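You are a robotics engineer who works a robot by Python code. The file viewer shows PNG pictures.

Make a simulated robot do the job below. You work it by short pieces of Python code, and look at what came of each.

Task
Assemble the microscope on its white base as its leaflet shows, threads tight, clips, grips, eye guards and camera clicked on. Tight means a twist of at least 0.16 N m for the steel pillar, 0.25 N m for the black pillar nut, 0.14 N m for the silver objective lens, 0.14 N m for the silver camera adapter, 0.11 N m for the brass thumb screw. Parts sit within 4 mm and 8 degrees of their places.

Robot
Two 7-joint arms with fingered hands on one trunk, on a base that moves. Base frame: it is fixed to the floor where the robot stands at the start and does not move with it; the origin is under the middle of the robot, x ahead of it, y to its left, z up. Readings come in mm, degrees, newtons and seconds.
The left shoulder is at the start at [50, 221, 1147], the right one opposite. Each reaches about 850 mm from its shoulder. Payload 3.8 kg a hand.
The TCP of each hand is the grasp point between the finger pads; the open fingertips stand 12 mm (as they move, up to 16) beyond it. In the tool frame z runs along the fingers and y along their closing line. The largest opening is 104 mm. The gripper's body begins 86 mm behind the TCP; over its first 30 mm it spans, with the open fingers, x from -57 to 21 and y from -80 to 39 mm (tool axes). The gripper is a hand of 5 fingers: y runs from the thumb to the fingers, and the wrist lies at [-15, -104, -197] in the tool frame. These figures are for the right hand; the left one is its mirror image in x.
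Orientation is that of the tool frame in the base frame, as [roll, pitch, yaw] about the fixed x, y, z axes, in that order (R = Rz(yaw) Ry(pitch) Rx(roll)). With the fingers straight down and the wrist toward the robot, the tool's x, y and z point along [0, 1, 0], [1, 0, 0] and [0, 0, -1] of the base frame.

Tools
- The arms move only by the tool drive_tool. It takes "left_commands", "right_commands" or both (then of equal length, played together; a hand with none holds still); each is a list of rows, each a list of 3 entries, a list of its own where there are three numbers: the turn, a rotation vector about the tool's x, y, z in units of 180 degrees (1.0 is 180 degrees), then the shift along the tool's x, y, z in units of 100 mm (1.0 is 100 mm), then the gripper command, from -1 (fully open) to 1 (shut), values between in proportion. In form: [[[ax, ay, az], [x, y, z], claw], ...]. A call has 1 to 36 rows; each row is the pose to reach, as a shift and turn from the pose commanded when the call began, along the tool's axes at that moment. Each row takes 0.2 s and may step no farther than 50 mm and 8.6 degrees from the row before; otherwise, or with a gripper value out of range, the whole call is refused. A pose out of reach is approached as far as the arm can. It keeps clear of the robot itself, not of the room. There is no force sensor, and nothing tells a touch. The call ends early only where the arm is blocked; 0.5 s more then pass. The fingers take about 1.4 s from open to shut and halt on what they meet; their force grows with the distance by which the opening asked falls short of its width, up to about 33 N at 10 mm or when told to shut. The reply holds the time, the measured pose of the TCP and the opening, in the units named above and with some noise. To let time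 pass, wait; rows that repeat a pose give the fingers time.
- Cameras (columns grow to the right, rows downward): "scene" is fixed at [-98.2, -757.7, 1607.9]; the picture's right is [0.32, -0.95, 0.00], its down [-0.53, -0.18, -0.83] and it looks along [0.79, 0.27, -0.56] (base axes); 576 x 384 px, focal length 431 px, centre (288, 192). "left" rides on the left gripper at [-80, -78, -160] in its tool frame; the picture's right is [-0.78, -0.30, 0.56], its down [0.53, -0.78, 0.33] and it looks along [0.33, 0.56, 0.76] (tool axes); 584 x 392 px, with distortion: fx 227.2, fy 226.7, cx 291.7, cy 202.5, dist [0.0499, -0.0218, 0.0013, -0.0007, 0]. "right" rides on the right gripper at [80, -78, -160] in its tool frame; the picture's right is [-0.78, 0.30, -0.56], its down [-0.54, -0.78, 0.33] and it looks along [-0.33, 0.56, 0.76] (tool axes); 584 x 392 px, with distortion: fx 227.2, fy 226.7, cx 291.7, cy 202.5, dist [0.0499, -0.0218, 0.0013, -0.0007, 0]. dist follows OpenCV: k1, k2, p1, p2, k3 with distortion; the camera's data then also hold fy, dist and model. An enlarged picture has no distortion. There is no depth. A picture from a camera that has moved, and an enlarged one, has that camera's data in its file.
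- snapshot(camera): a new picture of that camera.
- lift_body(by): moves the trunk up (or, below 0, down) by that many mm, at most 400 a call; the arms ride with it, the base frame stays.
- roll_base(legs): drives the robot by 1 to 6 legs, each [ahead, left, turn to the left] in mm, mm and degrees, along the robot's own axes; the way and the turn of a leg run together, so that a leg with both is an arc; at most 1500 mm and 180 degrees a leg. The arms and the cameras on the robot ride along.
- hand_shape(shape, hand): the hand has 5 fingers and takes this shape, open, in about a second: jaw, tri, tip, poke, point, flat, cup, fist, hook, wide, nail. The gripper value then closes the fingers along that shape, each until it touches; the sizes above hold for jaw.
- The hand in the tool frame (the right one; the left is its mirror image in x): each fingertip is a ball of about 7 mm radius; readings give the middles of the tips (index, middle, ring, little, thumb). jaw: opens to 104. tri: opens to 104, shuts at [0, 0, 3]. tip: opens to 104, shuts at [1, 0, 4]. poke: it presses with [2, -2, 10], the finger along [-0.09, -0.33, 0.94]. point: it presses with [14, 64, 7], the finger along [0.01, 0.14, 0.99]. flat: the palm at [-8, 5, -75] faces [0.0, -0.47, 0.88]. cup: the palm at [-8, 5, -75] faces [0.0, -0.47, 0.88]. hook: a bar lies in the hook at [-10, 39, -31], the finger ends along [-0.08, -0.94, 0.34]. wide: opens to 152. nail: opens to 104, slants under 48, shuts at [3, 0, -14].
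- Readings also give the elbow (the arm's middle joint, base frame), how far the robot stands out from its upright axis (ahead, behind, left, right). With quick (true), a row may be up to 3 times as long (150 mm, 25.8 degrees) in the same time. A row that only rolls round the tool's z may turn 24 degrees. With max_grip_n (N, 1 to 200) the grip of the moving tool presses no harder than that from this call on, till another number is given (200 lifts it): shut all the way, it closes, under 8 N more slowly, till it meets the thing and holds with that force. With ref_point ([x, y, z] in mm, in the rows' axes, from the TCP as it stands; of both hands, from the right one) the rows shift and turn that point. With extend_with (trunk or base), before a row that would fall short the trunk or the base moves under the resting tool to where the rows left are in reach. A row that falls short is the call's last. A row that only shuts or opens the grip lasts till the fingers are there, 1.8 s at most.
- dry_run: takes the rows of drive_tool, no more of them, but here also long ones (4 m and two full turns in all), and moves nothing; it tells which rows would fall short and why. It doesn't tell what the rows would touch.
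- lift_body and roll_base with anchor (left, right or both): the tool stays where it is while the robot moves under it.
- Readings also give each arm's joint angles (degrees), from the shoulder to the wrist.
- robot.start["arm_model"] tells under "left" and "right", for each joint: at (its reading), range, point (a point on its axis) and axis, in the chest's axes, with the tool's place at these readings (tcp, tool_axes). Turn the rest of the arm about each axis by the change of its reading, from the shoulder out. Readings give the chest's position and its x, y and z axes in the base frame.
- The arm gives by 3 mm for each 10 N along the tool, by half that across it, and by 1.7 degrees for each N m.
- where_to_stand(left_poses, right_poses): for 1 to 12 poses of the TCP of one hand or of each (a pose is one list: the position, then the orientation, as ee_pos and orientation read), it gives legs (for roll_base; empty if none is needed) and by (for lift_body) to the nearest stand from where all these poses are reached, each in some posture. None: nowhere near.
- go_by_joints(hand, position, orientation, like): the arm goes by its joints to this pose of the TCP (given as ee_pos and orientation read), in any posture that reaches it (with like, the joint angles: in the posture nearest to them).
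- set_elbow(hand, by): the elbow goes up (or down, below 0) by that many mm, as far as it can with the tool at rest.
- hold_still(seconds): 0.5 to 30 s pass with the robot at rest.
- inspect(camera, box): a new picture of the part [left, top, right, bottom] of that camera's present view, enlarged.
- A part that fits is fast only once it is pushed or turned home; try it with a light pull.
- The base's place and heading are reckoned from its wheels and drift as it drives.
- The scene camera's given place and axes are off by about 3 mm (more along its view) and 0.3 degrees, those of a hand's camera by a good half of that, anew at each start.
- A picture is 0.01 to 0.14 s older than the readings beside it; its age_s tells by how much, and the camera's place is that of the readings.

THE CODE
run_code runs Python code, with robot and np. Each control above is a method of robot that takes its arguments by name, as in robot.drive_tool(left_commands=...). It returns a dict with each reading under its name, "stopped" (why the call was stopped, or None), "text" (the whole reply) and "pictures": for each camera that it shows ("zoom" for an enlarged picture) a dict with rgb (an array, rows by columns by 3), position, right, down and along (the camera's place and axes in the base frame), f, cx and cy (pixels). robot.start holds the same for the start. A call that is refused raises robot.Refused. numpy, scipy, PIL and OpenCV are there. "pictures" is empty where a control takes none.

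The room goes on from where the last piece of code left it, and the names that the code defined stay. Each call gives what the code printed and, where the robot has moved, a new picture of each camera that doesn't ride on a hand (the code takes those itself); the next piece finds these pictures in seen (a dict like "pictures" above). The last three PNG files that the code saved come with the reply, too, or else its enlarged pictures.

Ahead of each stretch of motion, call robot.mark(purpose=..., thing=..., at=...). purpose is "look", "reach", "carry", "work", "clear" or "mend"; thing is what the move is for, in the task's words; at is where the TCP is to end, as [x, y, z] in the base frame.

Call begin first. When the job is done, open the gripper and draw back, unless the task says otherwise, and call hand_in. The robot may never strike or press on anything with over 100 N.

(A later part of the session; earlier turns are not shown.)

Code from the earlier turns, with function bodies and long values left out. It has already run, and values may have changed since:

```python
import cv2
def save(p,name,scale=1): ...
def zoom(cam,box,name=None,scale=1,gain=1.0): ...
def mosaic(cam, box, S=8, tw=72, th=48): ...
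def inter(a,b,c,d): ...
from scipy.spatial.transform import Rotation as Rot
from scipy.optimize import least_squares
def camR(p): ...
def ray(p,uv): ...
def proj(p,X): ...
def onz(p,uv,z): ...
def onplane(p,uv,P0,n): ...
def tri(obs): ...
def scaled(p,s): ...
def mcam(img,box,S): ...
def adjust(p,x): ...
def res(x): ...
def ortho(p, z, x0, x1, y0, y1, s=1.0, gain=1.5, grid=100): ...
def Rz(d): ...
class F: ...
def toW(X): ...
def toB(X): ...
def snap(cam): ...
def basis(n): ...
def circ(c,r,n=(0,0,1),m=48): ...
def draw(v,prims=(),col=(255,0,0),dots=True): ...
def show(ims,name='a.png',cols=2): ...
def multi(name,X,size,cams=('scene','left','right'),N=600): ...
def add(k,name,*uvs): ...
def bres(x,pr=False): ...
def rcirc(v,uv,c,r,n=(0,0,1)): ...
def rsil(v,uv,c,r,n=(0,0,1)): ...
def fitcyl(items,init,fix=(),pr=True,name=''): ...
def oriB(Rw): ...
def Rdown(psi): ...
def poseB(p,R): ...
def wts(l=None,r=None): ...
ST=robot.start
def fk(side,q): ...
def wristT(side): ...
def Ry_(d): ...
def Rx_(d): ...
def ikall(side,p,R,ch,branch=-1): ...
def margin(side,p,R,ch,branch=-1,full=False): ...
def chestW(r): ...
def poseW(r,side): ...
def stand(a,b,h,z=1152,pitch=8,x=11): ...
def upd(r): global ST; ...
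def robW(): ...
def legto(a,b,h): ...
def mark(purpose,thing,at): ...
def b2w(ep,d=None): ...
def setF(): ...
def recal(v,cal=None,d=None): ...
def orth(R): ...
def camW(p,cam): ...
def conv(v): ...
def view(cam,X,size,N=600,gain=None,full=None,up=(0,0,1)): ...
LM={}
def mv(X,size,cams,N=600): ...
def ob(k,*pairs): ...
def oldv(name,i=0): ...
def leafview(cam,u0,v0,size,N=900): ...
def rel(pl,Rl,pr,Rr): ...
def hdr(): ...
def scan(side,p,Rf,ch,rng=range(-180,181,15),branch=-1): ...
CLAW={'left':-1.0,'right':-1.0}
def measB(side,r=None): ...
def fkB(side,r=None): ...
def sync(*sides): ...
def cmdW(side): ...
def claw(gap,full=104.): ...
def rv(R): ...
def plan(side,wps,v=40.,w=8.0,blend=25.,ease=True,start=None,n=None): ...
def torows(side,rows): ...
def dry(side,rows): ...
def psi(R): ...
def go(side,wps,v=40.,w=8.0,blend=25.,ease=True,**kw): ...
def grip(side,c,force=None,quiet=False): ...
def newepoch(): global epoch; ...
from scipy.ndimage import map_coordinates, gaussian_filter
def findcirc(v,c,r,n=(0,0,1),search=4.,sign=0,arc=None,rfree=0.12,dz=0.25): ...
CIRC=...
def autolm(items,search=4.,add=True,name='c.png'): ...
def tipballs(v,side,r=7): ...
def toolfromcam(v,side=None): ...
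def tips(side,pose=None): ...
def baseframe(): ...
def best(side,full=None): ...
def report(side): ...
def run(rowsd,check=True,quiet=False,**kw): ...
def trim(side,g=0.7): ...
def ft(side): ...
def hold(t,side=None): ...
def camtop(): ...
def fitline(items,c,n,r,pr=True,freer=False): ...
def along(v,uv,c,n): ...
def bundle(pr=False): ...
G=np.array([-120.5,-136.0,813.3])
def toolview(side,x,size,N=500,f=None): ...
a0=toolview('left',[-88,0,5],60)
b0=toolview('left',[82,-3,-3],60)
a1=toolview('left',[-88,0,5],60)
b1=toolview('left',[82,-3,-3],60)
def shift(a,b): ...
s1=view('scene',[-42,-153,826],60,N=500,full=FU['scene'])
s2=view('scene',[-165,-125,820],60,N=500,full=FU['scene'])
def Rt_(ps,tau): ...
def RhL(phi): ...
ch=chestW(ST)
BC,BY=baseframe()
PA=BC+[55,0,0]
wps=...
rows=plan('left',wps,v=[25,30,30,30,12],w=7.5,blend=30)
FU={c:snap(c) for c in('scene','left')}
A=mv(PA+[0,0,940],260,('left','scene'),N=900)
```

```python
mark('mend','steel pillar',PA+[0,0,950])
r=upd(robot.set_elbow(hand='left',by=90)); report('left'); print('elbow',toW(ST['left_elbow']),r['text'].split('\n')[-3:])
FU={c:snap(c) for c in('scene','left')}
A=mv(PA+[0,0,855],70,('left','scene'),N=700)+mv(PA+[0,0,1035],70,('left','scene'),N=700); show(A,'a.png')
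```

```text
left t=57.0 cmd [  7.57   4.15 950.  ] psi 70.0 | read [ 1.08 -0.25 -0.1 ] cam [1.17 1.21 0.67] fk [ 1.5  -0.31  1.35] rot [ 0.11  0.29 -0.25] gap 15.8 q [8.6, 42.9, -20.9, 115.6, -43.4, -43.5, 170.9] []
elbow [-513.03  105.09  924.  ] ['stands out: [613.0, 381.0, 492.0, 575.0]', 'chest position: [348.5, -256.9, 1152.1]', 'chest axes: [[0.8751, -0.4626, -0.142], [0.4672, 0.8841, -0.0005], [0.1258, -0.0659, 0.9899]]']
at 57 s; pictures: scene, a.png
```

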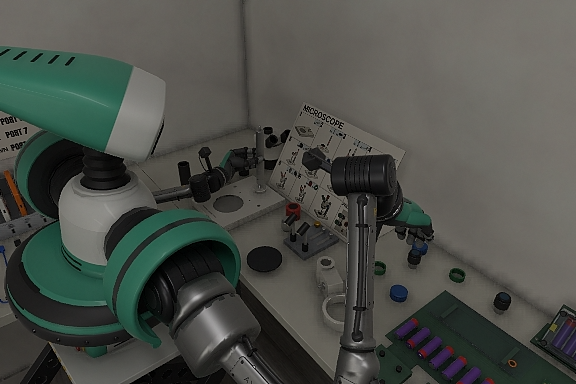

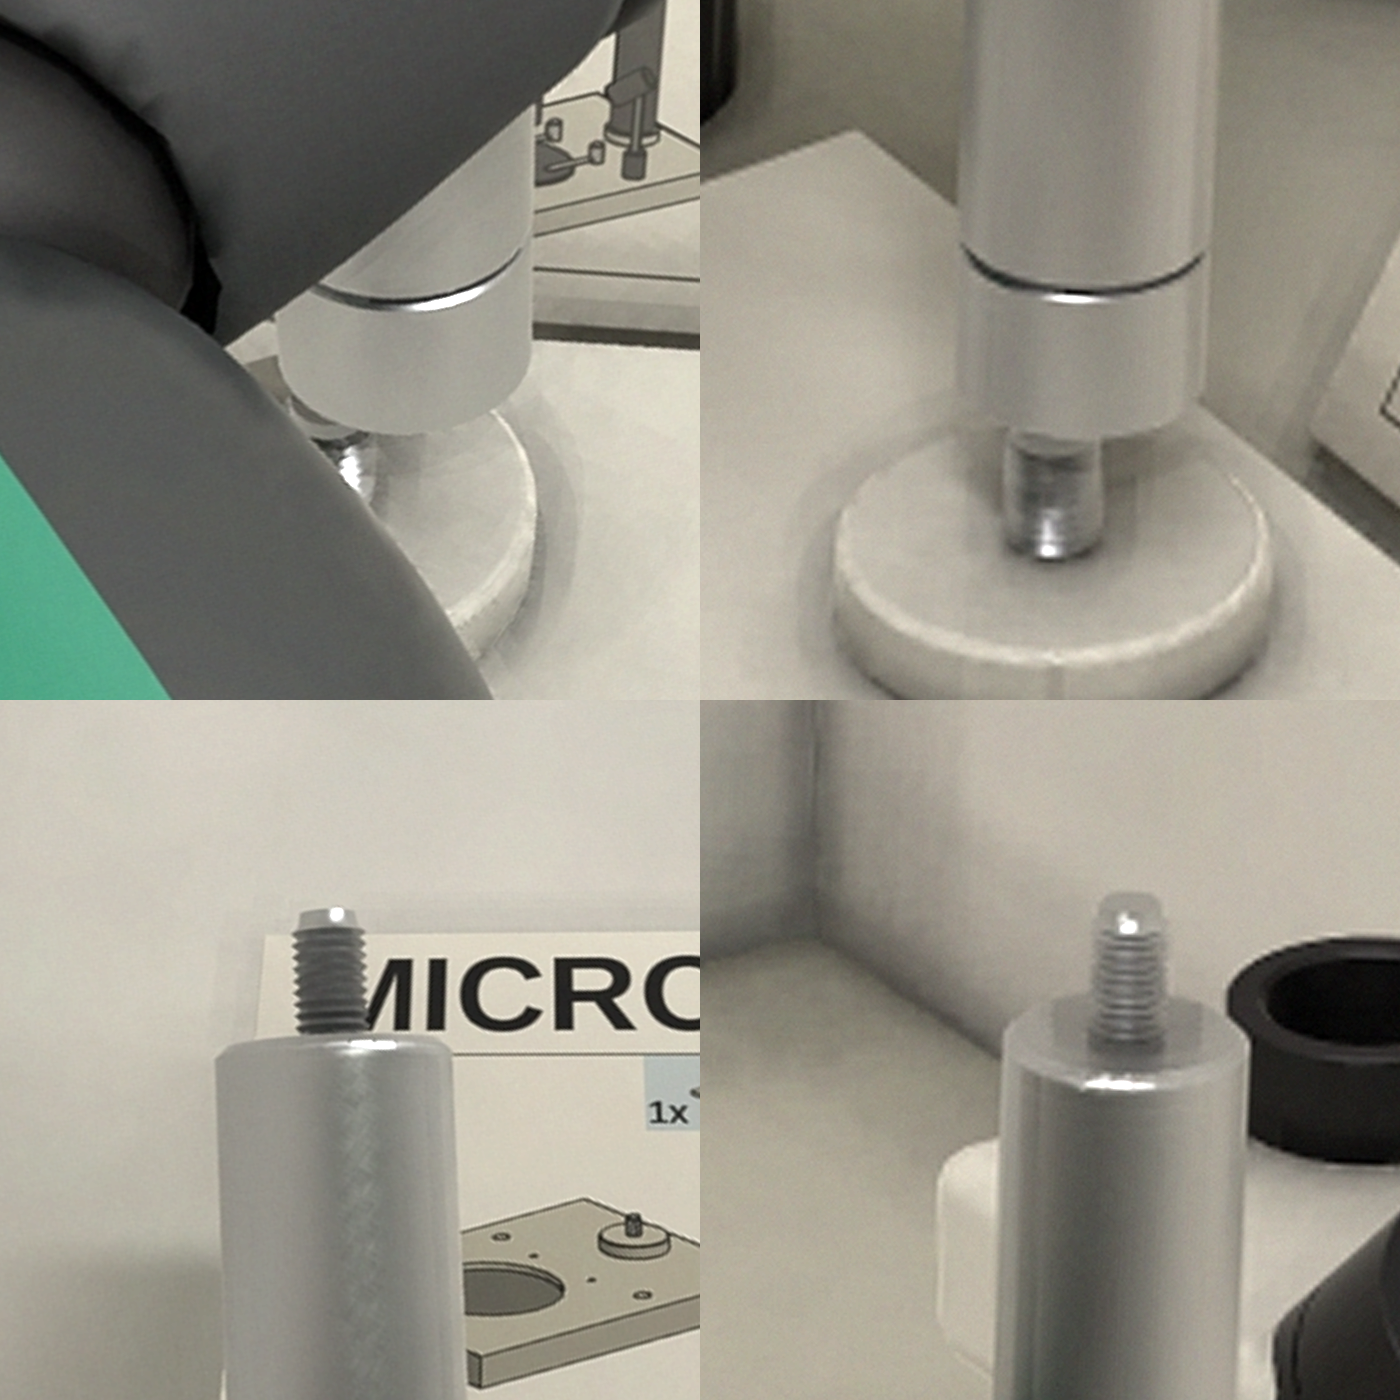

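```python
def shiftcam(v,d): q=dict(v); q['position']=v['position']+d; return q
def anchor(v,uv,X):
    """shift needed so that the ray through uv meets X"""
    o,d=ray(v,uv); e=(np.array(X)-o); return e-d*(e@d)
def lat_anchor(v,uv,c,n=(0,0,1)):
    o,d=ray(v,uv); m=np.cross(d,n); m/=np.linalg.norm(m); return m*((np.array(c)-o)@m)
ST_=PA+[0,0,840]
dl=lat_anchor(A[0],(337.5,470),ST_); ds=lat_anchor(A[1],(353.3,500),ST_); print(dl,ds)
a=[shiftcam(A[0],dl),shiftcam(A[1],ds),shiftcam(A[2],dl),shiftcam(A[3],ds)]
it=[(a[0],(532,150)),(a[0],(531,350)),(a[0],(277,335)),(a[1],(261,100)),(a[1],(258,370)),(a[1],(516,100)),(a[1],(508,370)),(a[2],(216,370)),(a[2],(454,370)),(a[2],(224,690)),(a[2],(466,690)),(a[3],(301,370)),(a[3],(297,690)),(a[3],(551,370)),(a[3],(546,690))]
c,n,rr=fitline(it,PA+[0,0,940],[0,0,1],12.5,freer=True)
def endz(v,uv,c,n,r,s0):
    f=lambda s: rcirc(v,uv,c+n*s[0],r,n); return least_squares(f,[s0]).x[0]
sb=endz(a[1],(383,438),c,n,rr,-80); sb2=endz(a[0],(404,435),c,n,rr,-80); print(sb,sb2,c+n*sb)
stp=along(a[3],(429,203),c,n); print('tip',stp,c+n*stp)
p,R=cmdW('left'); print('in tool',R.T@(c+n*sb-p),R.T@n)
print('boss top z',endz(a[1],(353,662),PA,np.array([0,0,1.]),21.3,832))
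```

```text
[ 0.14 -1.31  0.  ] [-0.28  0.18 -0.  ]
line [ 11.76   1.22 940.  ] [0.06 0.05 1.  ] 12.53 res [-0.09  0.02 -0.12  0.23 -0.19 -0.19  0.01 -0.11  0.13  0.15 -0.14  0.27 -0.22 -0.19  0.45]
-84.39023689205176 -83.35180704355975 [  6.46  -2.68 855.87]
tip 107.90654634858103 [  18.54    6.2  1047.58]
in tool [94.13 -6.8   1.29] [-1.    0.06  0.04]
boss top z 831.7517539234648
at 57 s; pictures: none, as the robot has not moved
```

```python
def rot_to(a,b):
    a=np.array(a,float)/np.linalg.norm(a); b=np.array(b,float)/np.linalg.norm(b); x=np.cross(a,b); s=np.linalg.norm(x)
    return Rot.from_rotvec(x/max(s,1e-12)*np.arctan2(s,a@b)).as_matrix()
def correct(side,X,Xto,n=None,nto=(0,0,1),spin=0):
    """new commanded pose that takes the held point X to Xto and the held direction n to nto"""
    p,R=cmdW(side); D=np.eye(3) if n is None else rot_to(n,nto)
    D=Rot.from_rotvec(np.radians(spin)*np.array(nto,float)/np.linalg.norm(nto)).as_matrix()@D
    return np.array(Xto,float)+D@(p-np.array(X,float)),D@R
foot=c+n*sb
tgt=correct('left',foot,PA+[0,0,849.5],n)
go('left',[tgt],v=4,w=2); print('elbow',toW(ST['left_elbow']))
FU={c_:snap(c_) for c_ in('scene','left')}
A=mv(PA+[0,0,855],70,('left','scene'),N=700)+mv(PA+[0,0,1030],70,('left','scene'),N=700); show(A,'a.png')
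```

```text
left t=58.3 cmd [  2.76   6.62 943.73] psi 70.1 | read [ 2.87 -0.17  0.77] cam [ 1.22 -0.23  0.32] fk [ 1.09 -0.44  1.36] rot [ 0.17  0.21 -0.09] gap 17.4 q [3.8, 34.9, -15.1, 113.2, -55.2, -36.1, 172.4] [' [10.0, -160.0]']
elbow [-529.84   70.6   902.4 ]
at 58 s; pictures: scene, a.png
```

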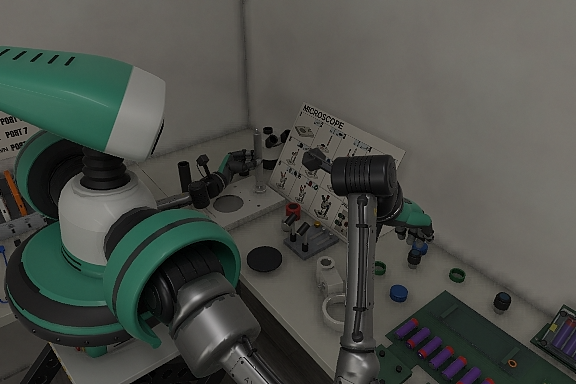

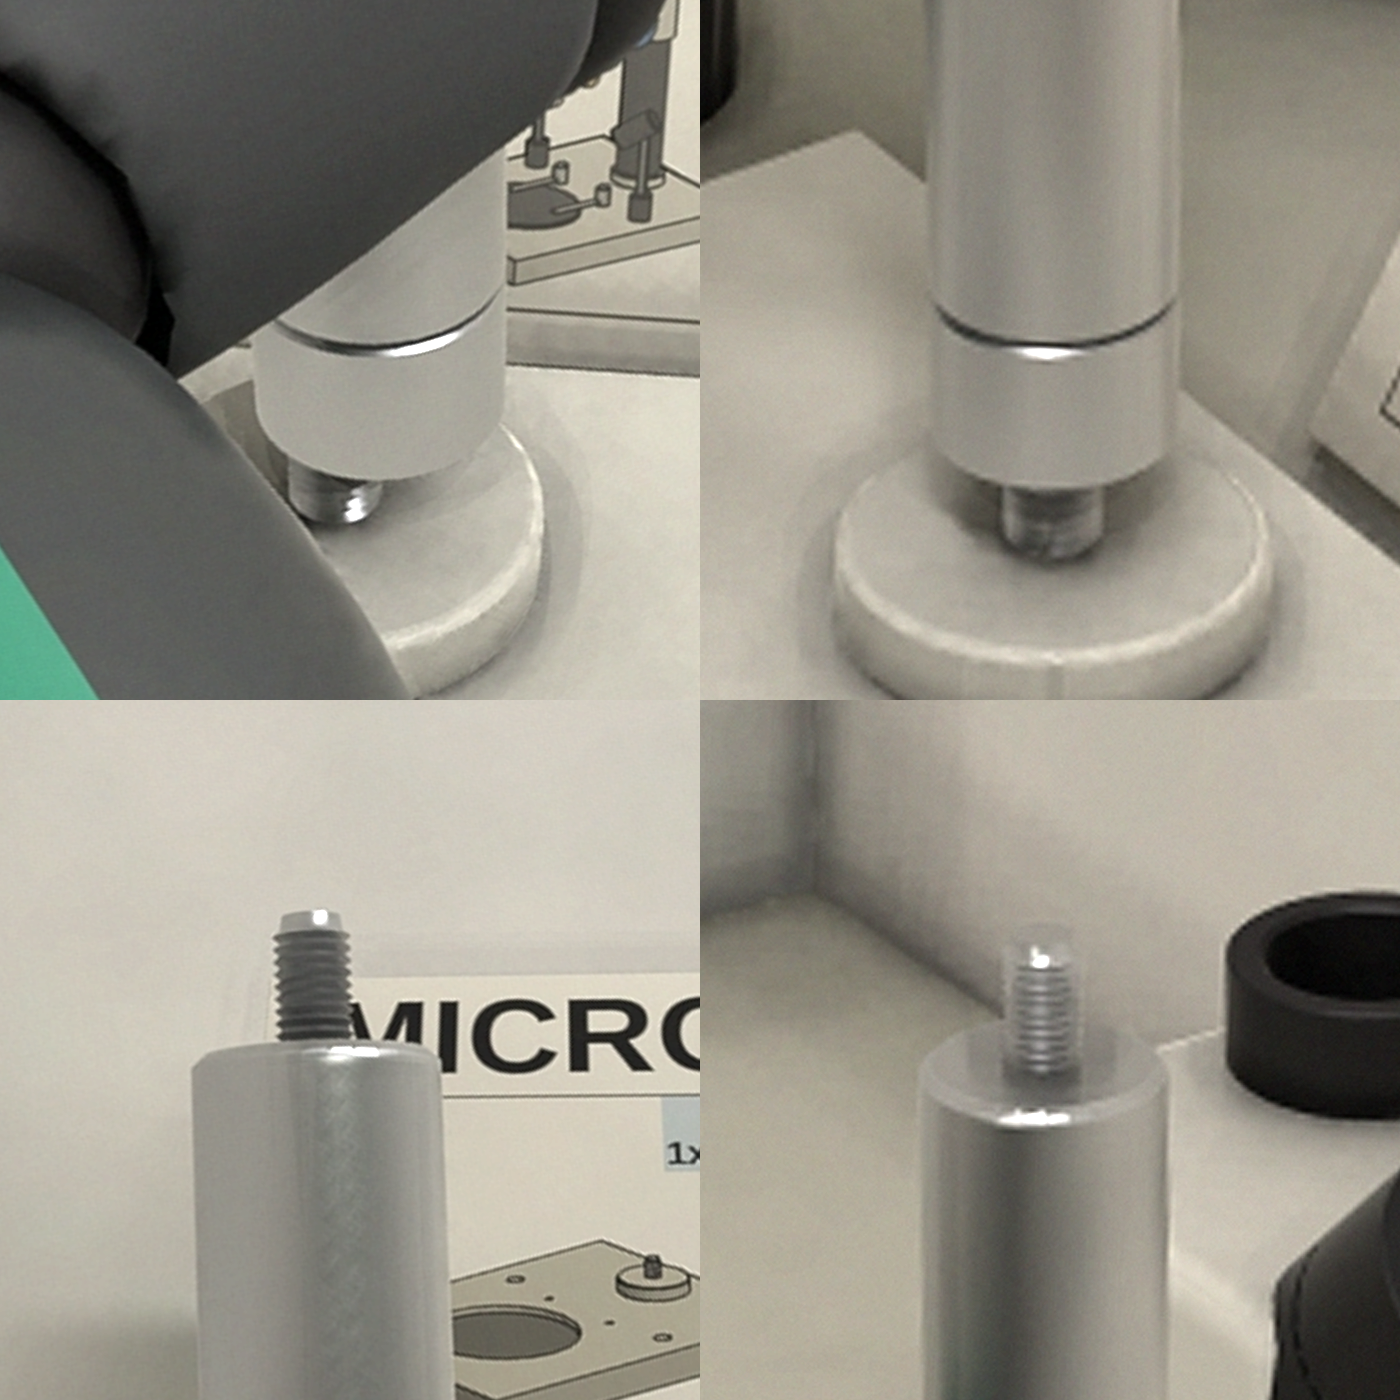

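```python
dl=lat_anchor(A[0],(336,490),ST_); ds=lat_anchor(A[1],(353.3,520),ST_); print(dl,ds,ft('left'))
a=[shiftcam(A[0],dl),shiftcam(A[1],ds),shiftcam(A[2],dl),shiftcam(A[3],ds)]
it=[(a[0],u) for u in[(256,400),(503,400),(505,200)]]+[(a[1],u) for u in[(230,420),(477,420),(228,100),(479,100)]]+[(a[2],u) for u in[(191,380),(441,380),(200,690),(453,690)]]+[(a[3],u) for u in[(218,390),(469,390),(221,690),(468,690)]]
c,n,rr=fitline(it,PA+[0,0,940],[0,0,1],12.5,freer=True)
sb=endz(a[1],(353,487),c,n,rr,-90); sb2=endz(a[0],(380,479),c,n,rr,-90); foot=c+n*(sb+sb2)/2; print(sb,sb2,foot)
p,R=cmdW('left'); print('in tool',R.T@(foot-p),R.T@n)
go('left',[correct('left',foot,PA+[0,0,848.5],n)],v=4,w=2); print('elbow',toW(ST['left_elbow']),ft('left'))
FU={c_:snap(c_) for c_ in('scene','left')}
A=mv(PA+[0,0,855],70,('left','scene'),N=700)+mv(PA+[0,0,1030],70,('left','scene'),N=700); show(A,'a.png')
```

```text
[ 0.17 -1.46  0.  ] [-0.28  0.18 -0.  ] [ -4.9  16.2   4.   11.   14.5   4.7  28.2  14.   -0.1  -1.2 -16.7   2.8]
line [  6.1    2.76 940.  ] [0.02 0.04 1.  ] 12.41 res [-0.13 -0.11 -0.    0.02 -0.19 -0.19  0.08  0.04  0.04 -0.05 -0.06  0.13  0.21  0.18  0.02]
-90.08360385441401 -88.1152763092141 [  4.57  -0.63 850.98]
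in tool [ 92.25 -12.2    0.17] [-0.99  0.11  0.05]
left t=59.3 cmd [  4.17   7.86 941.42] psi 70.1 | read [ 1.02 -0.03 -0.42] cam [ 0.15  0.34 -0.43] fk [ 0.65  0.16 -0.01] rot [-0.14  0.02 -0.07] gap 17.4 q [2.3, 29.1, -11.2, 111.5, -60.3, -30.6, 170.8] [' [0.0, -160.0]']
elbow [-536.94   46.79  891.3 ] [ -4.9  16.2   4.   11.   14.5   4.7  28.2  14.   -0.1  -0.1 -17.9   2.7]
at 59 s; pictures: scene, a.png
```

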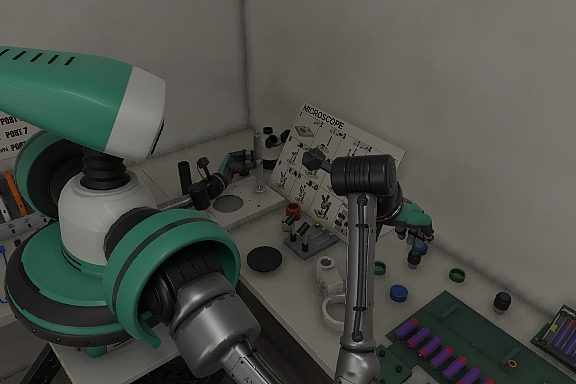

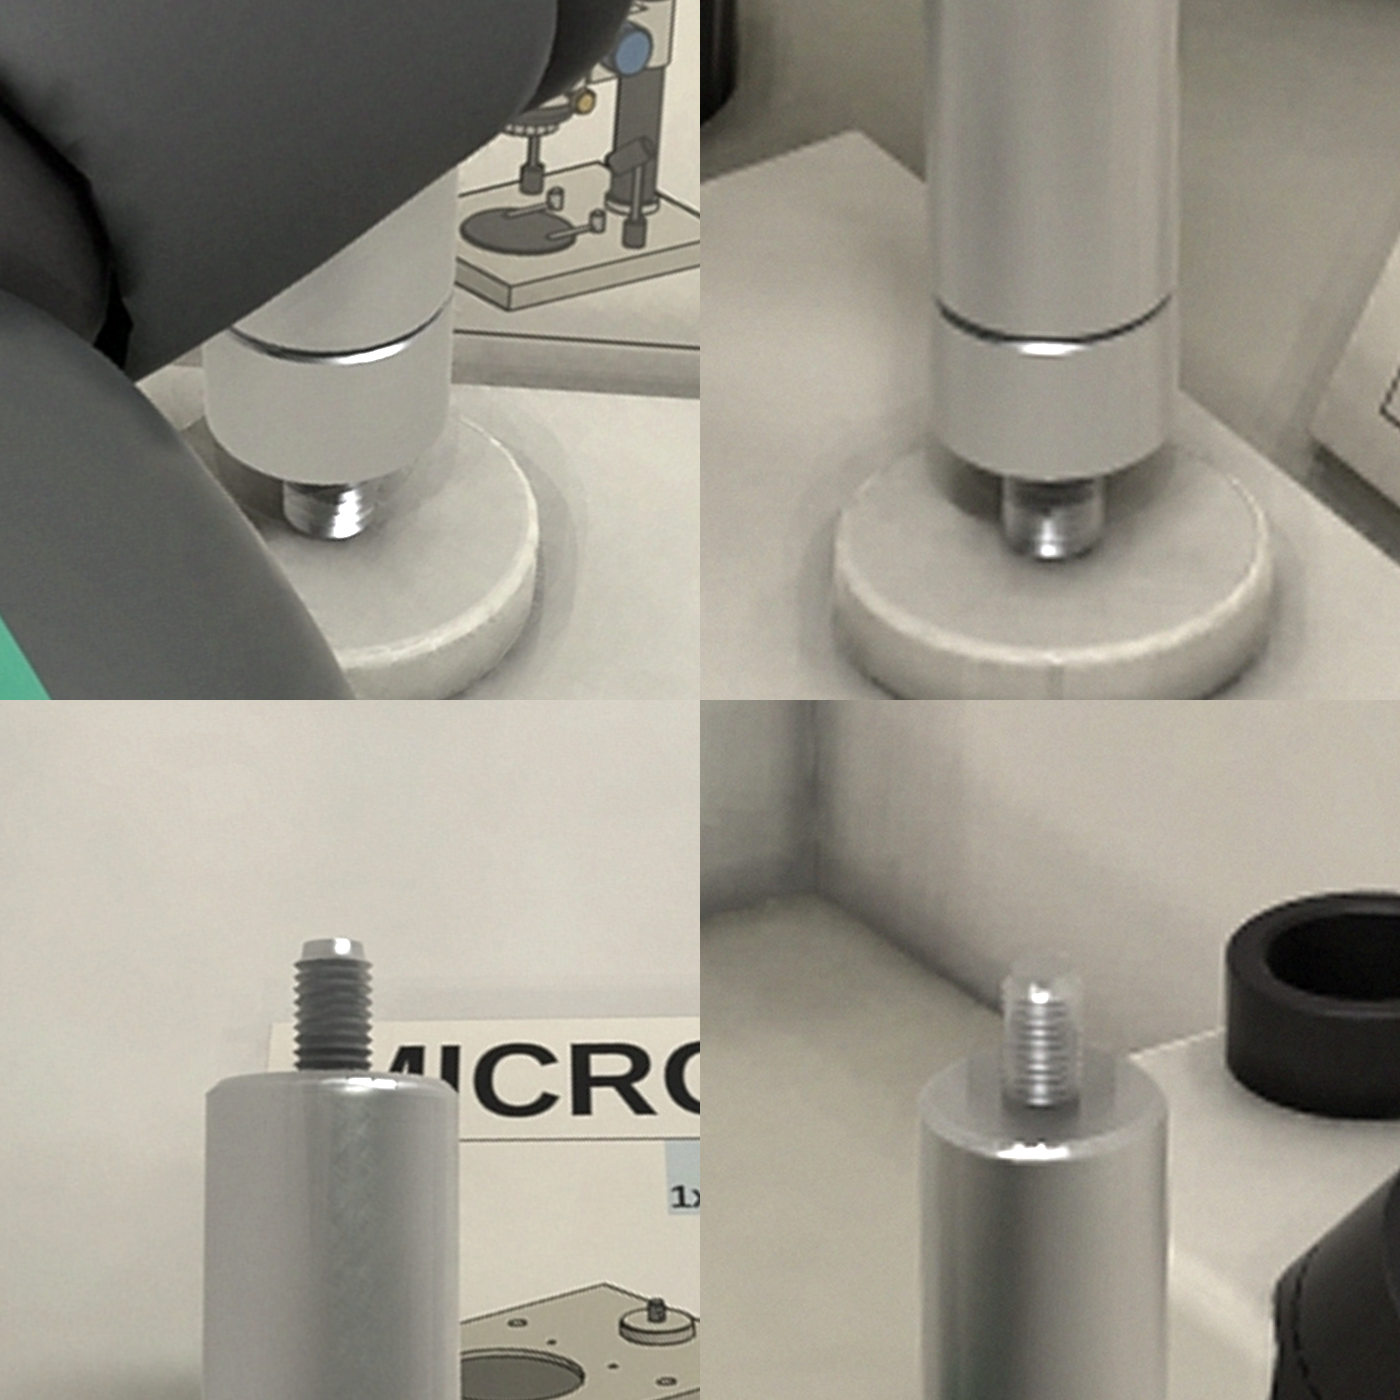

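```python
def rel(side,d=(0,0,0),rot=None,about=None,c=None):
    p,R=cmdW(side); D=np.eye(3) if rot is None else Rot.from_rotvec(np.radians(rot)).as_matrix(); a=p if about is None else np.array(about,float)
    return a+D@(p-a)+np.array(d,float),D@R,c
def ringz():
    f=snap('scene'); v=view('scene',PA+[0,0,855],70,N=700,full=f); g=v['rgb'][:,[300,310,320,385,395,405]].astype(float).mean(2)
    zs=[]
    for j,x in enumerate([300,310,320,385,395,405]):
        col=gaussian_filter(g[:,j],1.5); y=200+np.argmin((col-gaussian_filter(col,12))[200:520]); zs.append(endz(v,(x,y+.5),PA,np.array([0,0,1.]),12.3,860))
    return float(np.median(zs)),v
z0,v0=ringz(); print('ring z',z0)
mark('mend','steel pillar',cmdW('left')[0]-[0,0,7])
go('left',[rel('left',[0,0,-7])],v=2); print(ft('left'))
z1,v1=ringz(); print('ring z',z1,z1-z0)
show([v1,view('left',PA+[0,0,855],70,N=700)],'a.png')
```

```text
ring z 863.7936440744859
left t=60.9 cmd [  4.17   7.86 934.42] psi 70.1 | read [ 1.11 -1.05 -0.22] cam [ 0.36 -1.52  0.23] fk [ 0.96 -0.2   0.49] rot [-0.24  0.11 -0.11] gap 17.2 q [0.7, 19.8, -5.5, 110.6, -61.2, -23.1, 164.0] [' [0.0, -160.0]']
[ -3.8  16.2   3.3  11.   14.5   4.7  28.2  14.   -0.1  -0.1 -17.9   2.7]
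ring z 855.4674033953895 -8.326240679096372
at 61 s; pictures: scene, a.png
```

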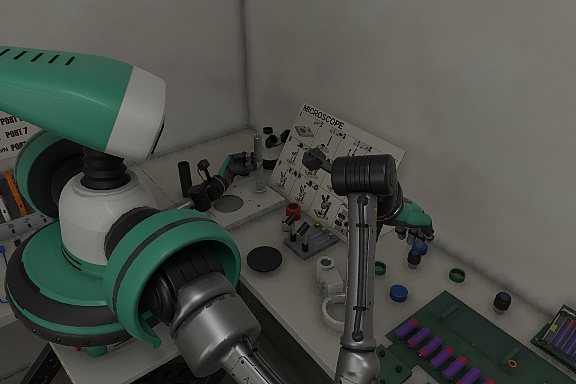

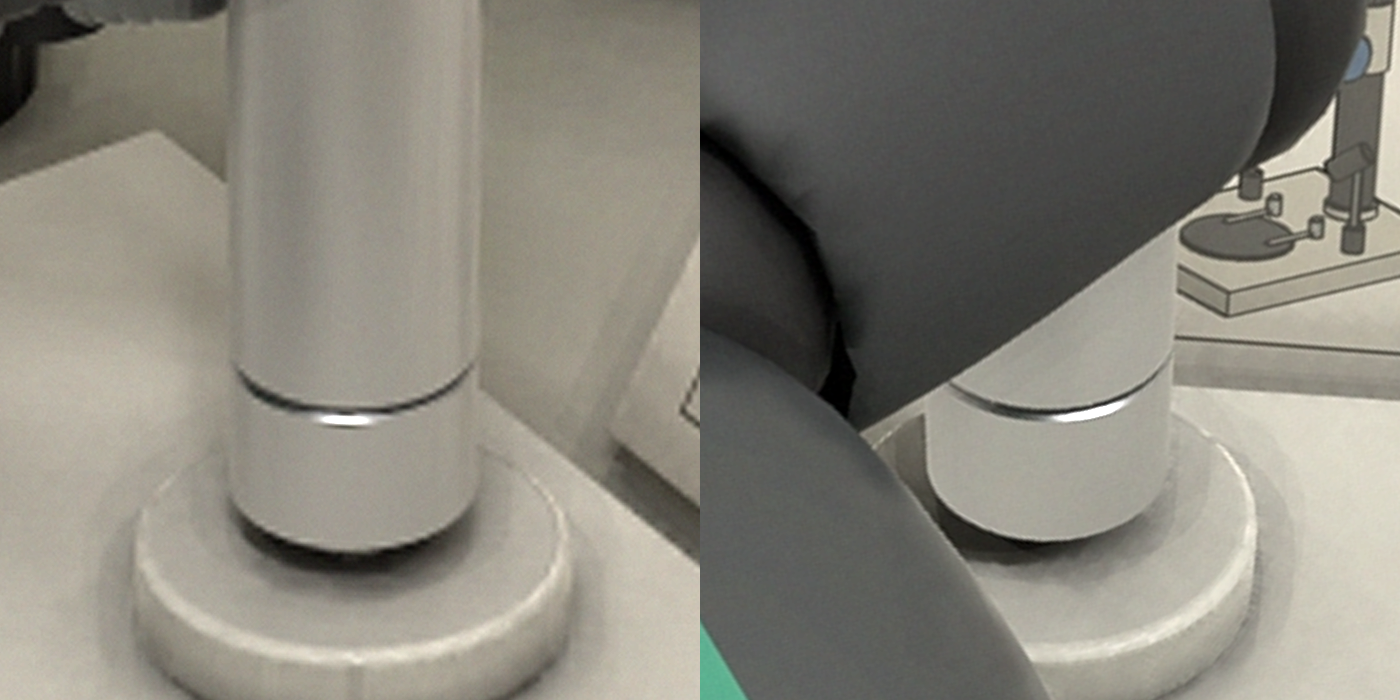

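```python
go('left',[rel('left',[0,0,-6])],v=2); print(ft('left'),'elbow',toW(ST['left_elbow']))
z2,v1=ringz(); print('ring z',z2,z2-z1)
show([v1,view('left',PA+[0,0,855],70,N=700)],'a.png')
```

```text
left t=62.1 cmd [  4.17   7.86 928.42] psi 70.1 | read [0.41 0.53 5.38] cam [0.91 0.22 5.08] fk [1.29 0.9  5.37] rot [ 0.18 -0.25 -0.14] gap 17.2 q [0.4, 13.6, -1.7, 109.8, -60.9, -17.7, 158.5] [' [0.0, -160.0]']
[ -5.   15.6   4.3  11.   14.5   4.7  27.3  14.4  -0.5  -0.8 -18.5   3.5] elbow [-541.64  -23.96  859.6 ]
ring z 855.4593219949907 -0.008081400398850747
at 62 s; pictures: scene, a.png
```

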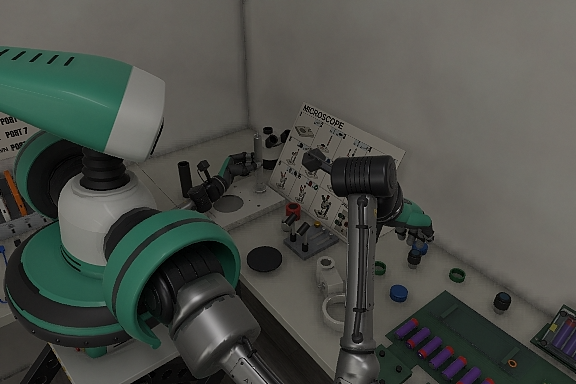

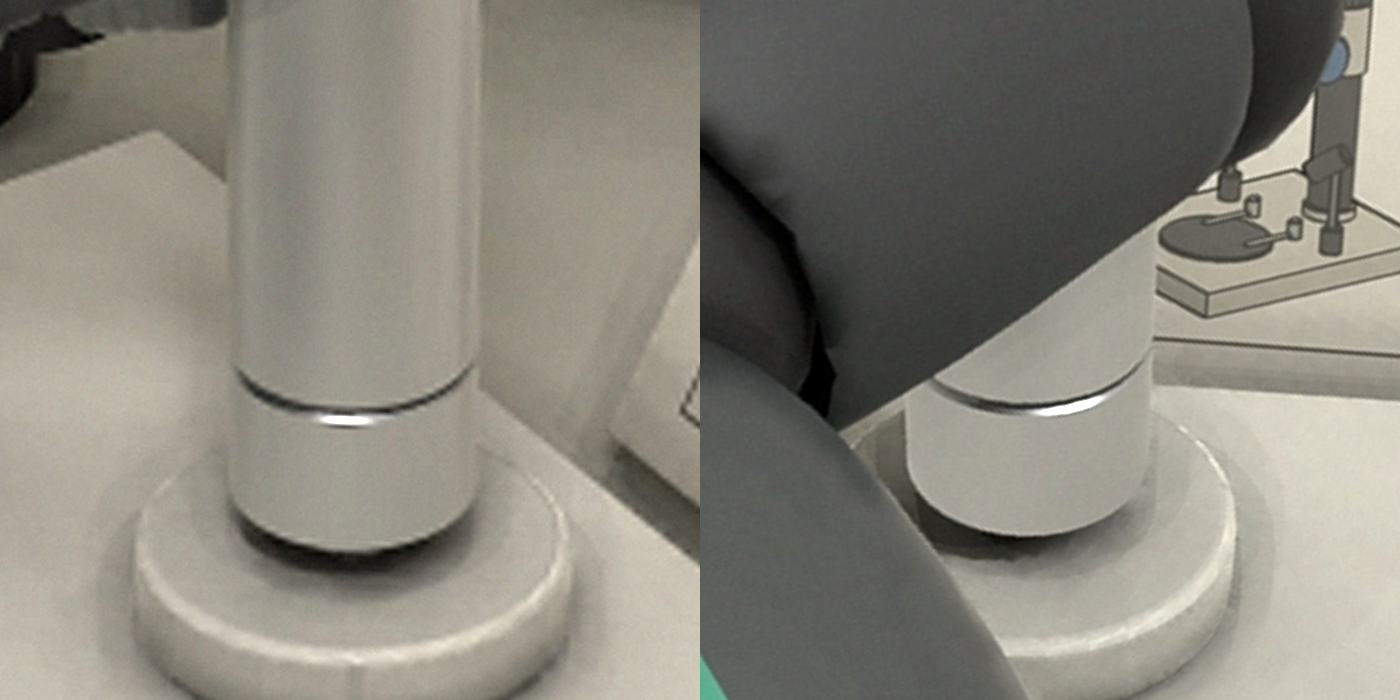

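```python
def turnrows(side,axis_pt,axis,deg,adv=0.,w=8.0,c=None,start=None,d0=(0,0,0),ease=True):
    """turn by deg (right-handed about axis) round the line; adv mm along the axis"""
    p,R=start[:2] if start else cmdW(side); c0=start[2] if start else CLAW[side]; c1=c0 if c is None else c
    axis=np.array(axis,float)/np.linalg.norm(axis); T=abs(deg)/w; e=min(1.5,T) if ease else 0; N=max(1,int(np.ceil(T+e-1e-6))); rows=[]
    for k in range(1,N+1):
        tau=k/N*(T+e)
        x=tau if e==0 else tau*tau/(2*e) if tau<e else T-(T+e-tau)**2/(2*e) if tau>T else tau-e/2
        u=x/T; D=Rot.from_rotvec(axis*np.radians(deg*u)).as_matrix()
        rows.append((np.array(axis_pt)+D@(p-np.array(axis_pt))+axis*adv*u+np.array(d0)*u,D@R,c0+(c1-c0)*u))
    return rows
mark('work','steel pillar',cmdW('left')[0])
r1=plan('left',[rel('left',[0,0,4])],v=4,ease=False)
run({'left':r1+turnrows('left',PA,[0,0,1],-16,w=4,start=r1[-1])}); print(ft('left'),'elbow',toW(ST['left_elbow']))
z3,v1=ringz(); print('ring z',z3,z3-z2)
t0=view('scene',PA+[0,0,1020],60,N=500)
mark('clear','steel pillar',cmdW('left')[0])
grip('left',claw(32)); print(ft('left'))
t1=view('scene',PA+[0,0,1020],60,N=500); t2=view('left',PA+[0,0,1020],60,N=500); print(ringz()[0])
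show([draw(v,[circ(PA+[0,0,1016],12.5)]) for v in (t0,t1,t2)],'a.png',3)
```

```text
left t=64.1 cmd [  5.32   8.66 932.42] psi 54.1 | read [ 0.51 -0.88  0.68] cam [ 0.81 -0.27  1.13] fk [0.67 0.64 2.72] rot [-0.1   0.04 -0.08] gap 17.3 q [1.0, 27.2, -0.8, 106.3, -40.2, -3.3, 153.7] [' [360.0, -190.0]']
[ -5.   15.6   4.3  11.   14.5   4.7  28.   13.3  -0.2   0.3 -17.8   2.6] elbow [-541.35   42.41  886.9 ]
ring z 855.4593219949907 0.0
left t=66.0 cmd [  5.32   8.66 932.42] psi 54.1 | read [ 1.59 -1.24  0.48] cam [0.83 0.54 0.03] fk [1.13 0.79 0.45] rot [-0.05 -0.03 -0.05] gap 32.9 q [1.1, 26.6, -0.6, 105.8, -40.4, -2.7, 153.5] [' [360.0, -190.0]']
[ -5.3  23.    3.3  11.5  23.2   4.6  27.4  23.9  -0.7  -0.2 -24.5   2.9]
855.4593219949907
at 66 s; pictures: scene, a.png
```

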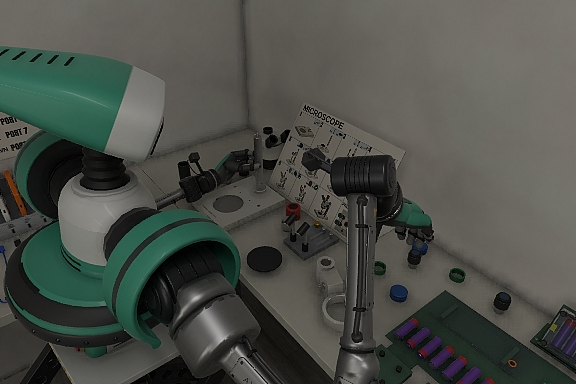

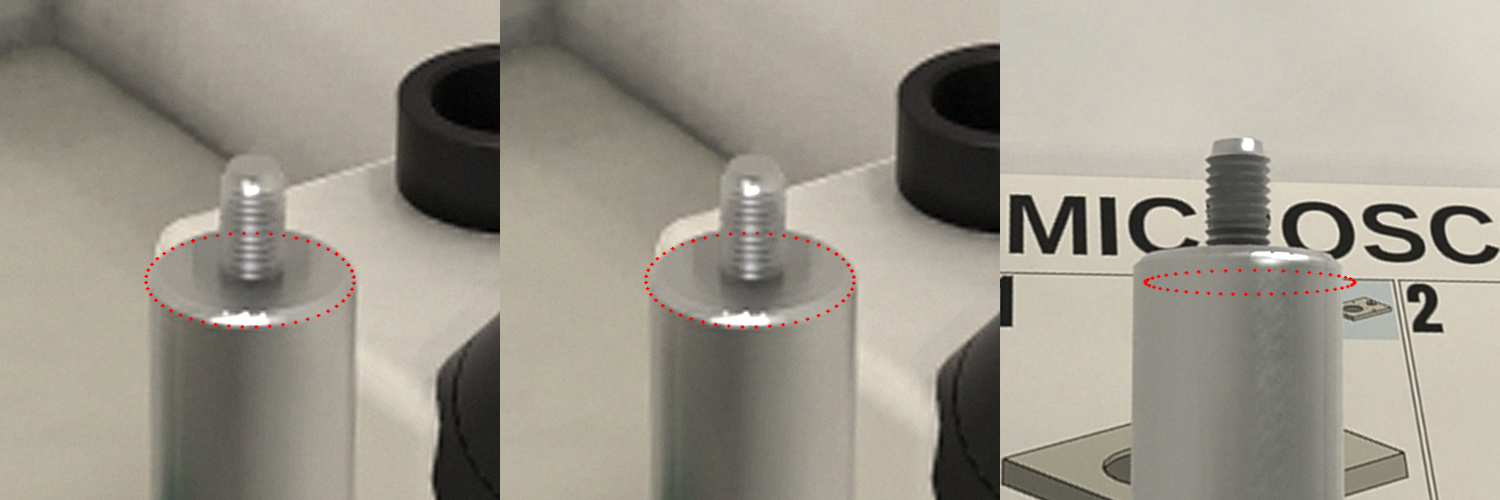

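```python
p,R=cmdW('left'); zt=R[:,2]
wps=[(p-zt*22+[0,0,8],R,claw(60)),(p-zt*48+[0,0,75],Rt_(54,72),claw(80)),(PA+[-25,18,1062],Rt_(58,30),-1),(PA+[0,0,1058],Rdown(65),-1)]
rows=plan('left',wps,v=[12,25,30,20],w=8,blend=20); print(len(rows),dry('left',rows)[:60])
mark('reach','steel pillar',PA+[0,0,1003])
run({'left':rows}); print('elbow',toW(ST['left_elbow']))
r=upd(robot.hand_shape(shape='tri',hand='left')); CLAW['left']=-1.
FU={c_:snap(c_) for c_ in('scene','left')}
A=mv(PA+[0,0,1020],70,('left','scene'),N=600); show([draw(v,[circ(PA+[0,0,1016],12.5),circ(PA+[0,0,1031],3.3,m=22)]) for v in A],'a.png')
```

```text
16 every row is in reach
left fingertips at the last pose, as n
left t=69.7 cmd [   7.57    4.15 1058.  ] psi 65.0 | read [ 1.75 -0.17 -0.6 ] cam [-0.25  1.42  0.01] fk [1.28 0.99 1.21] rot [-0.13  0.19  0.01] gap 99.8 q [-40.3, 146.9, 48.9, 87.5, 88.6, -85.5, 102.6] [' [160.0, -20.0]']
elbow [-336.5    72.63 1302.6 ]
at 71 s; pictures: scene, a.png
```

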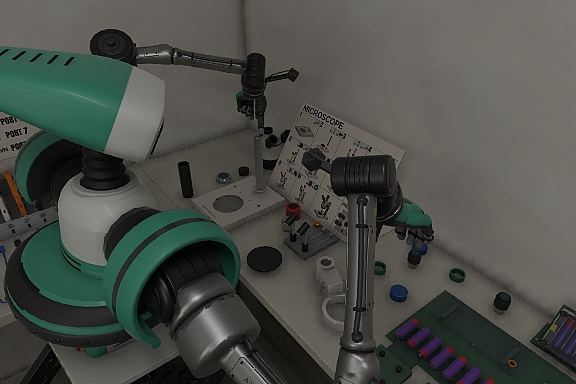

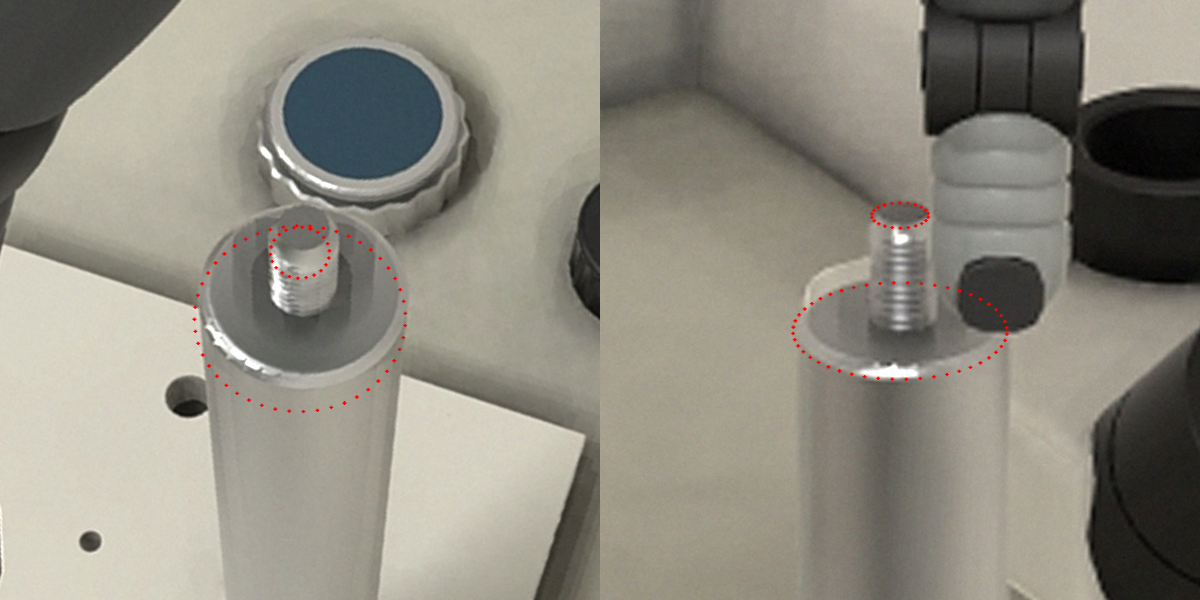

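```python
ob('ptip1',(t2,(238,139)),(A[0],(303,228)),(A[1],(302,214)))
def autolm(items,search=4.,add=True,name='c.png',tol=0.1):
    ims=[]
    for cam,k in items:
        r,sg=CIRC[k]; v=view(cam,LM[k],2*r+2*search+12,N=300,full=FU[cam]); C,rr,e=findcirc(v,LM[k],r,search=search,sign=sg)
        ok=e<tol and abs(rr/r-1)<0.07
        print(cam,k,'d',C-LM[k],'r %.2f e %.2f'%(rr,e),'' if ok else 'BAD'); ims.append(draw(v,[circ(C,rr,m=24),[C]]))
        if add and ok: ob(k,(v,tuple(proj(v,C))))
    if name: show(ims,name,5)
CIRC['lens']=(20,0); CIRC['clipL']=CIRC['clipR']=(2.4,1)
autolm([('left',k) for k in('lampL','lampR','clipL','clipR','lens')])
bundle(['ptip1','lampL','lampR','clipL','clipR','lens']); BC,BY=baseframe(); print(BC,BY)
```

```text
left lampL d [-1.43  1.35  0.  ] r 5.35 e 0.04 
left lampR d [-1.14  1.07  0.  ] r 5.40 e 0.04 
left clipL d [-1.47  1.37  0.  ] r 2.41 e 0.02 
left clipR d [-1.35  1.19  0.  ] r 2.44 e 0.03 
left lens d [-1.81  1.57  0.  ] r 19.98 e 0.02 
scene [-3.28 -1.55  5.01 -0.33  0.22  0.06] +- [1.92 1.55 2.66 0.07 0.1  0.08]
left [-1.32  0.85 -0.97 -0.15 -0.13 -0.03] +- [0.66 0.69 1.18 0.08 0.08 0.09]
right [ 0.22  0.83 -1.32  0.02  0.01 -0.11] +- [1.08 0.97 1.36 0.09 0.08 0.08]
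EP [-4.18 -1.81  0.12] cost 90.2 n 155
lens [-35.79 162.94 819.6 ] [0.17 0.12 0.14 0.12 0.06]
lampL [-45.34  72.46 825.17] [0.23 0.46 0.21 0.27 0.16 0.06]
clipL [-52.05  32.39 825.02] [0.03 0.1  0.05 0.1  0.03 0.04]
clipR [-51.7  -23.61 825.14] [0.14 0.08 0.08 0.11 0.11 0.02 0.01]
lampR [-44.5  -63.52 825.17] [0.22 0.22 0.06 0.13 0.16 0.08 0.06 0.11]
k1 [  28.94 -556.28  820.39] [1.14 0.79 0.23 0.27]
g1 [  56.24 -466.3   818.13] [0.48 0.72 0.64 0.17 0.44]
blkC [ -84.88 -476.47  856.16] [0.78 0.66 0.59]
blkD [-100.57 -414.55  855.88] [0.99 0.46 0.62]
shaftL [-125.14 -435.13  832.96] [0.74 0.33 0.43]
old_adapter [ -28.11 -165.85  842.62] [0.27 0.27 0.33 0.73 0.41 0.38]
ptip1 [   7.24    5.54 1033.19] [0.04 0.18 0.22]
[-48.4    4.43 825.12] 0.3542619693711089
at 71 s; pictures: c.png
```

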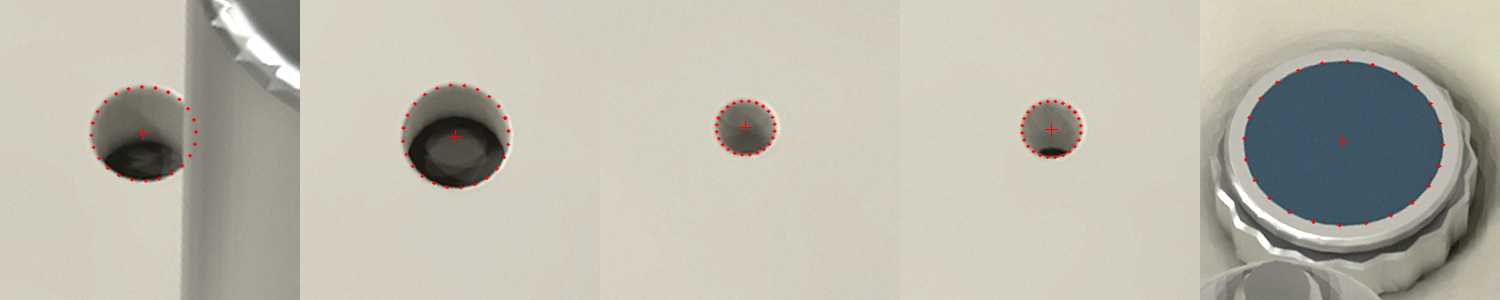

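```python
PA=np.array([7.0,5.2,0]); ZT=802.2; print(trim('left',0.6))
def ringz():
    f=snap('scene'); v=view('scene',PA+[0,0,855],70,N=700,full=f); xs=[285,300,315,385,400,415]; zs=[]
    g=gaussian_filter(v['rgb'].astype(float).mean(2),1.5)
    for x in xs:
        col=g[:,x]-gaussian_filter(g[:,x],12); y=200+np.argmin(col[200:500]); y=y+.5*(col[y-1]-col[y+1])/(col[y-1]-2*col[y]+col[y+1])
        zs.append(endz(v,(x+.5,y+.5),PA,np.array([0,0,1.]),12.3,860))
    return float(np.median(zs)),v
z0,_=ringz(); print(z0)
go('left',[(PA+[0,0,1003],Rdown(65),claw(38))],v=18)
mark('work','steel pillar',PA+[0,0,1003])
grip('left',1,10); print(ft('left'))
rows=turnrows('left',cmdW('left')[0],[0,0,1],-150,w=12); print(dry('left',rows)[:200])
run({'left':rows}); print(ft('left'),'elbow',toW(ST['left_elbow']))
z1,v1=ringz(); print(z1,z1-z0); show([v1,view('left',PA+[0,0,1005],70,N=700)],'a.png')
```

```text
[0.71 0.45 0.15]
857.5114320427313
left t=72.3 cmd [   7.     5.2 1003. ] psi 65.0 | read [ 1.27  1.98 -0.8 ] cam [ 0.07  0.42 -1.33] fk [0.29 0.83 0.04] rot [-0.13  0.11 -0.  ] gap 43.4 q [-47.6, 144.0, 51.6, 90.5, 81.7, -84.3, 107.4] [' [160.0, -20.0]']
left t=74.2 cmd [   7.     5.2 1003. ] psi 65.0 | read [ 1.63  1.97 -0.9 ] cam [ 0.4   0.49 -1.42] fk [0.96 0.74 0.12] rot [-0.07  0.08 -0.01] gap 17.1 q [-47.6, 144.0, 51.6, 90.5, 81.6, -84.2, 107.4] [' [160.0, -20.0]']
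[ -8.1  14.7   4.4   8.7  13.4   3.7  25.3  -5.7 -60.3  -0.5 -19.2   3.2]
every row is in reach
left fingertips at the last pose, as now bent (base frame): [[969.0, -304.0, 999.0], [984.0, -312.0, 999.0], [1008.0, -302.0, 1063.0], [1018.0, -306.0, 1069.0], [992.0, -279.0, 1
left t=77.4 cmd [   7.     5.2 1003. ] psi -85.0 | read [ 1.24 -0.69  0.  ] cam [-0.72 -2.16 -1.33] fk [ 0.16 -0.74  0.36] rot [-0.32  0.01 -0.14] gap 16.9 q [-65.5, 137.6, 68.7, 55.2, 142.6, -83.2, -83.3] [' [10.0, -170.0]']
[ -8.1  14.7   4.4   8.7  13.4   3.7  24.8  -3.8 -66.1  -0.5 -19.2   3.2] elbow [-315.99  109.09 1200.7 ]
856.9137017620735 -0.5977302806577427
at 77 s; pictures: scene, a.png
```

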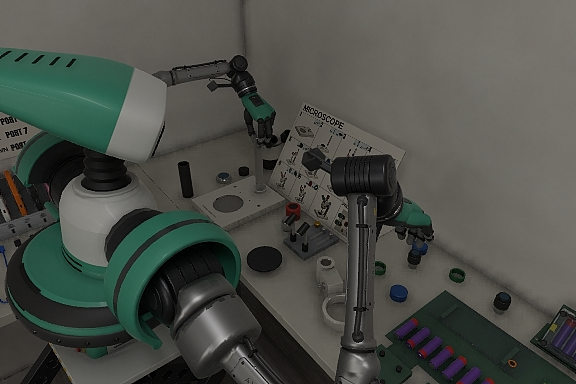

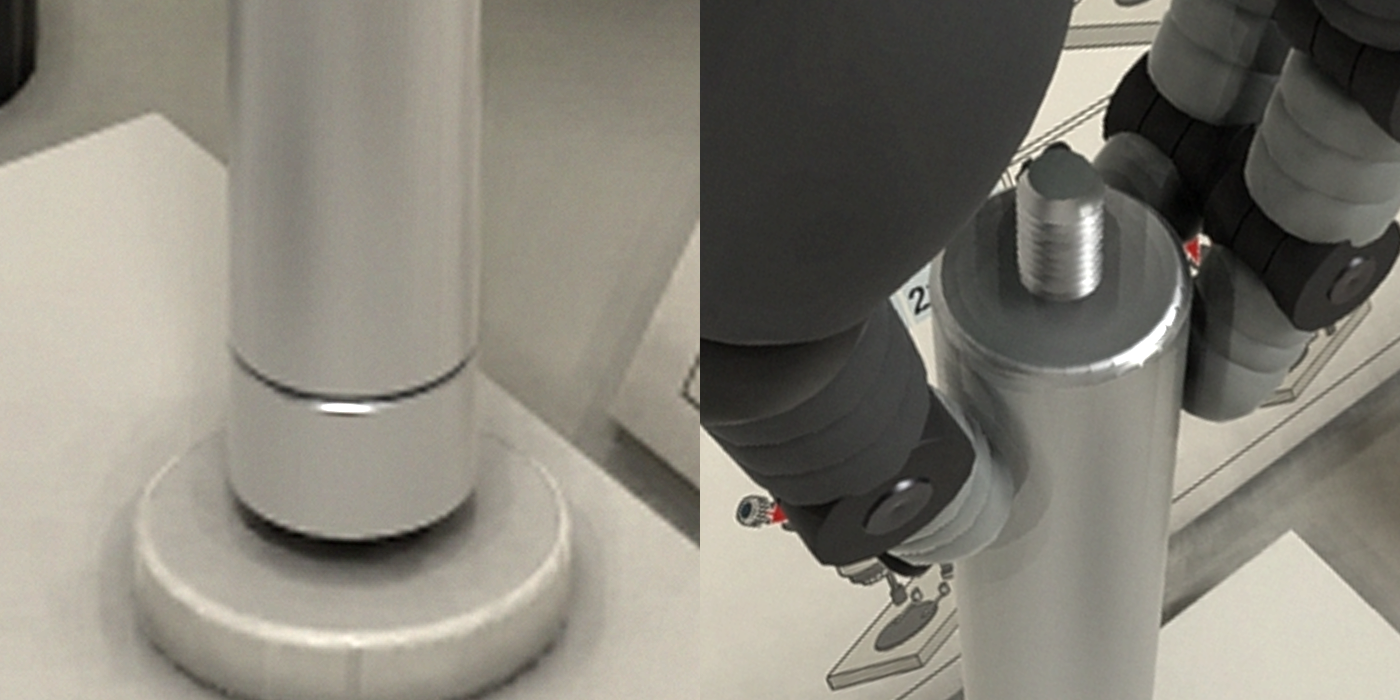

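```python
def stroke(side,axis_pt,axis,back,fwd,gap,force,adv=0.,wb=16,wf=12,dz=0.,quiet=True):
    """open, turn back (against the screwing sense), shift dz along axis, close, turn forward (right-handed about axis)"""
    p,R=cmdW(side); axis=np.array(axis,float)
    rows=[(p,R,claw(gap))]
    rows+=turnrows(side,axis_pt,axis,-back,w=wb,start=rows[-1])
    if dz: rows.append((rows[-1][0]+axis*dz,rows[-1][1],claw(gap)))
    rows.append((rows[-1][0],rows[-1][1],1.0))
    rows+=turnrows(side,axis_pt,axis,fwd,adv=adv,w=wf,start=rows[-1])
    return run({side:rows},max_grip_n=force,quiet=quiet)
zs=[z1]
for k in range(4):
    stroke('left',cmdW('left')[0],[0,0,-1],160 if k==0 else 165,165,35,10,quiet=(k>0))
    z,v1=ringz(); print(k,ST['t'],round(z,2),round(z-zs[-1],2),ST['left_finger_gap'],ft('left')); zs.append(z)
    if zs[-2]-z<0.45: break
show([v1],'a.png')
```

```text
left t=86.0 cmd [   7.     5.2 1003. ] psi -90.0 | read [ 1.63 -0.55  0.5 ] cam [-0.4  -1.56  0.52] fk [2.02 0.26 0.32] rot [-0.2  -0.07 -0.21] gap 16.3 q [-67.0, 140.6, 68.2, 50.3, 143.8, -87.0, -89.1] [' [10.0, -180.0]']
0 86.0 856.23 -0.68 16.3 [ -9.4  14.6   4.5   8.7  13.4   3.7  24.6  -4.6 -65.5  -0.5 -19.2   3.2]
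1 94.5 855.59 -0.64 18.2 [ -9.   14.7   3.3   8.8  15.6   2.7  25.3  -3.7 -66.1  -0.9 -17.3   3. ]
2 103.1 854.93 -0.66 17.9 [ -9.   14.7   3.3   8.9  15.4   4.9  24.4  -3.5 -65.   -0.9 -17.3   3. ]
3 111.8 854.23 -0.71 16.9 [ -9.   14.7   3.3   8.6  14.    4.4  25.   -4.3 -65.7   0.7 -18.1   3.4]
at 112 s; pictures: scene, a.png
```

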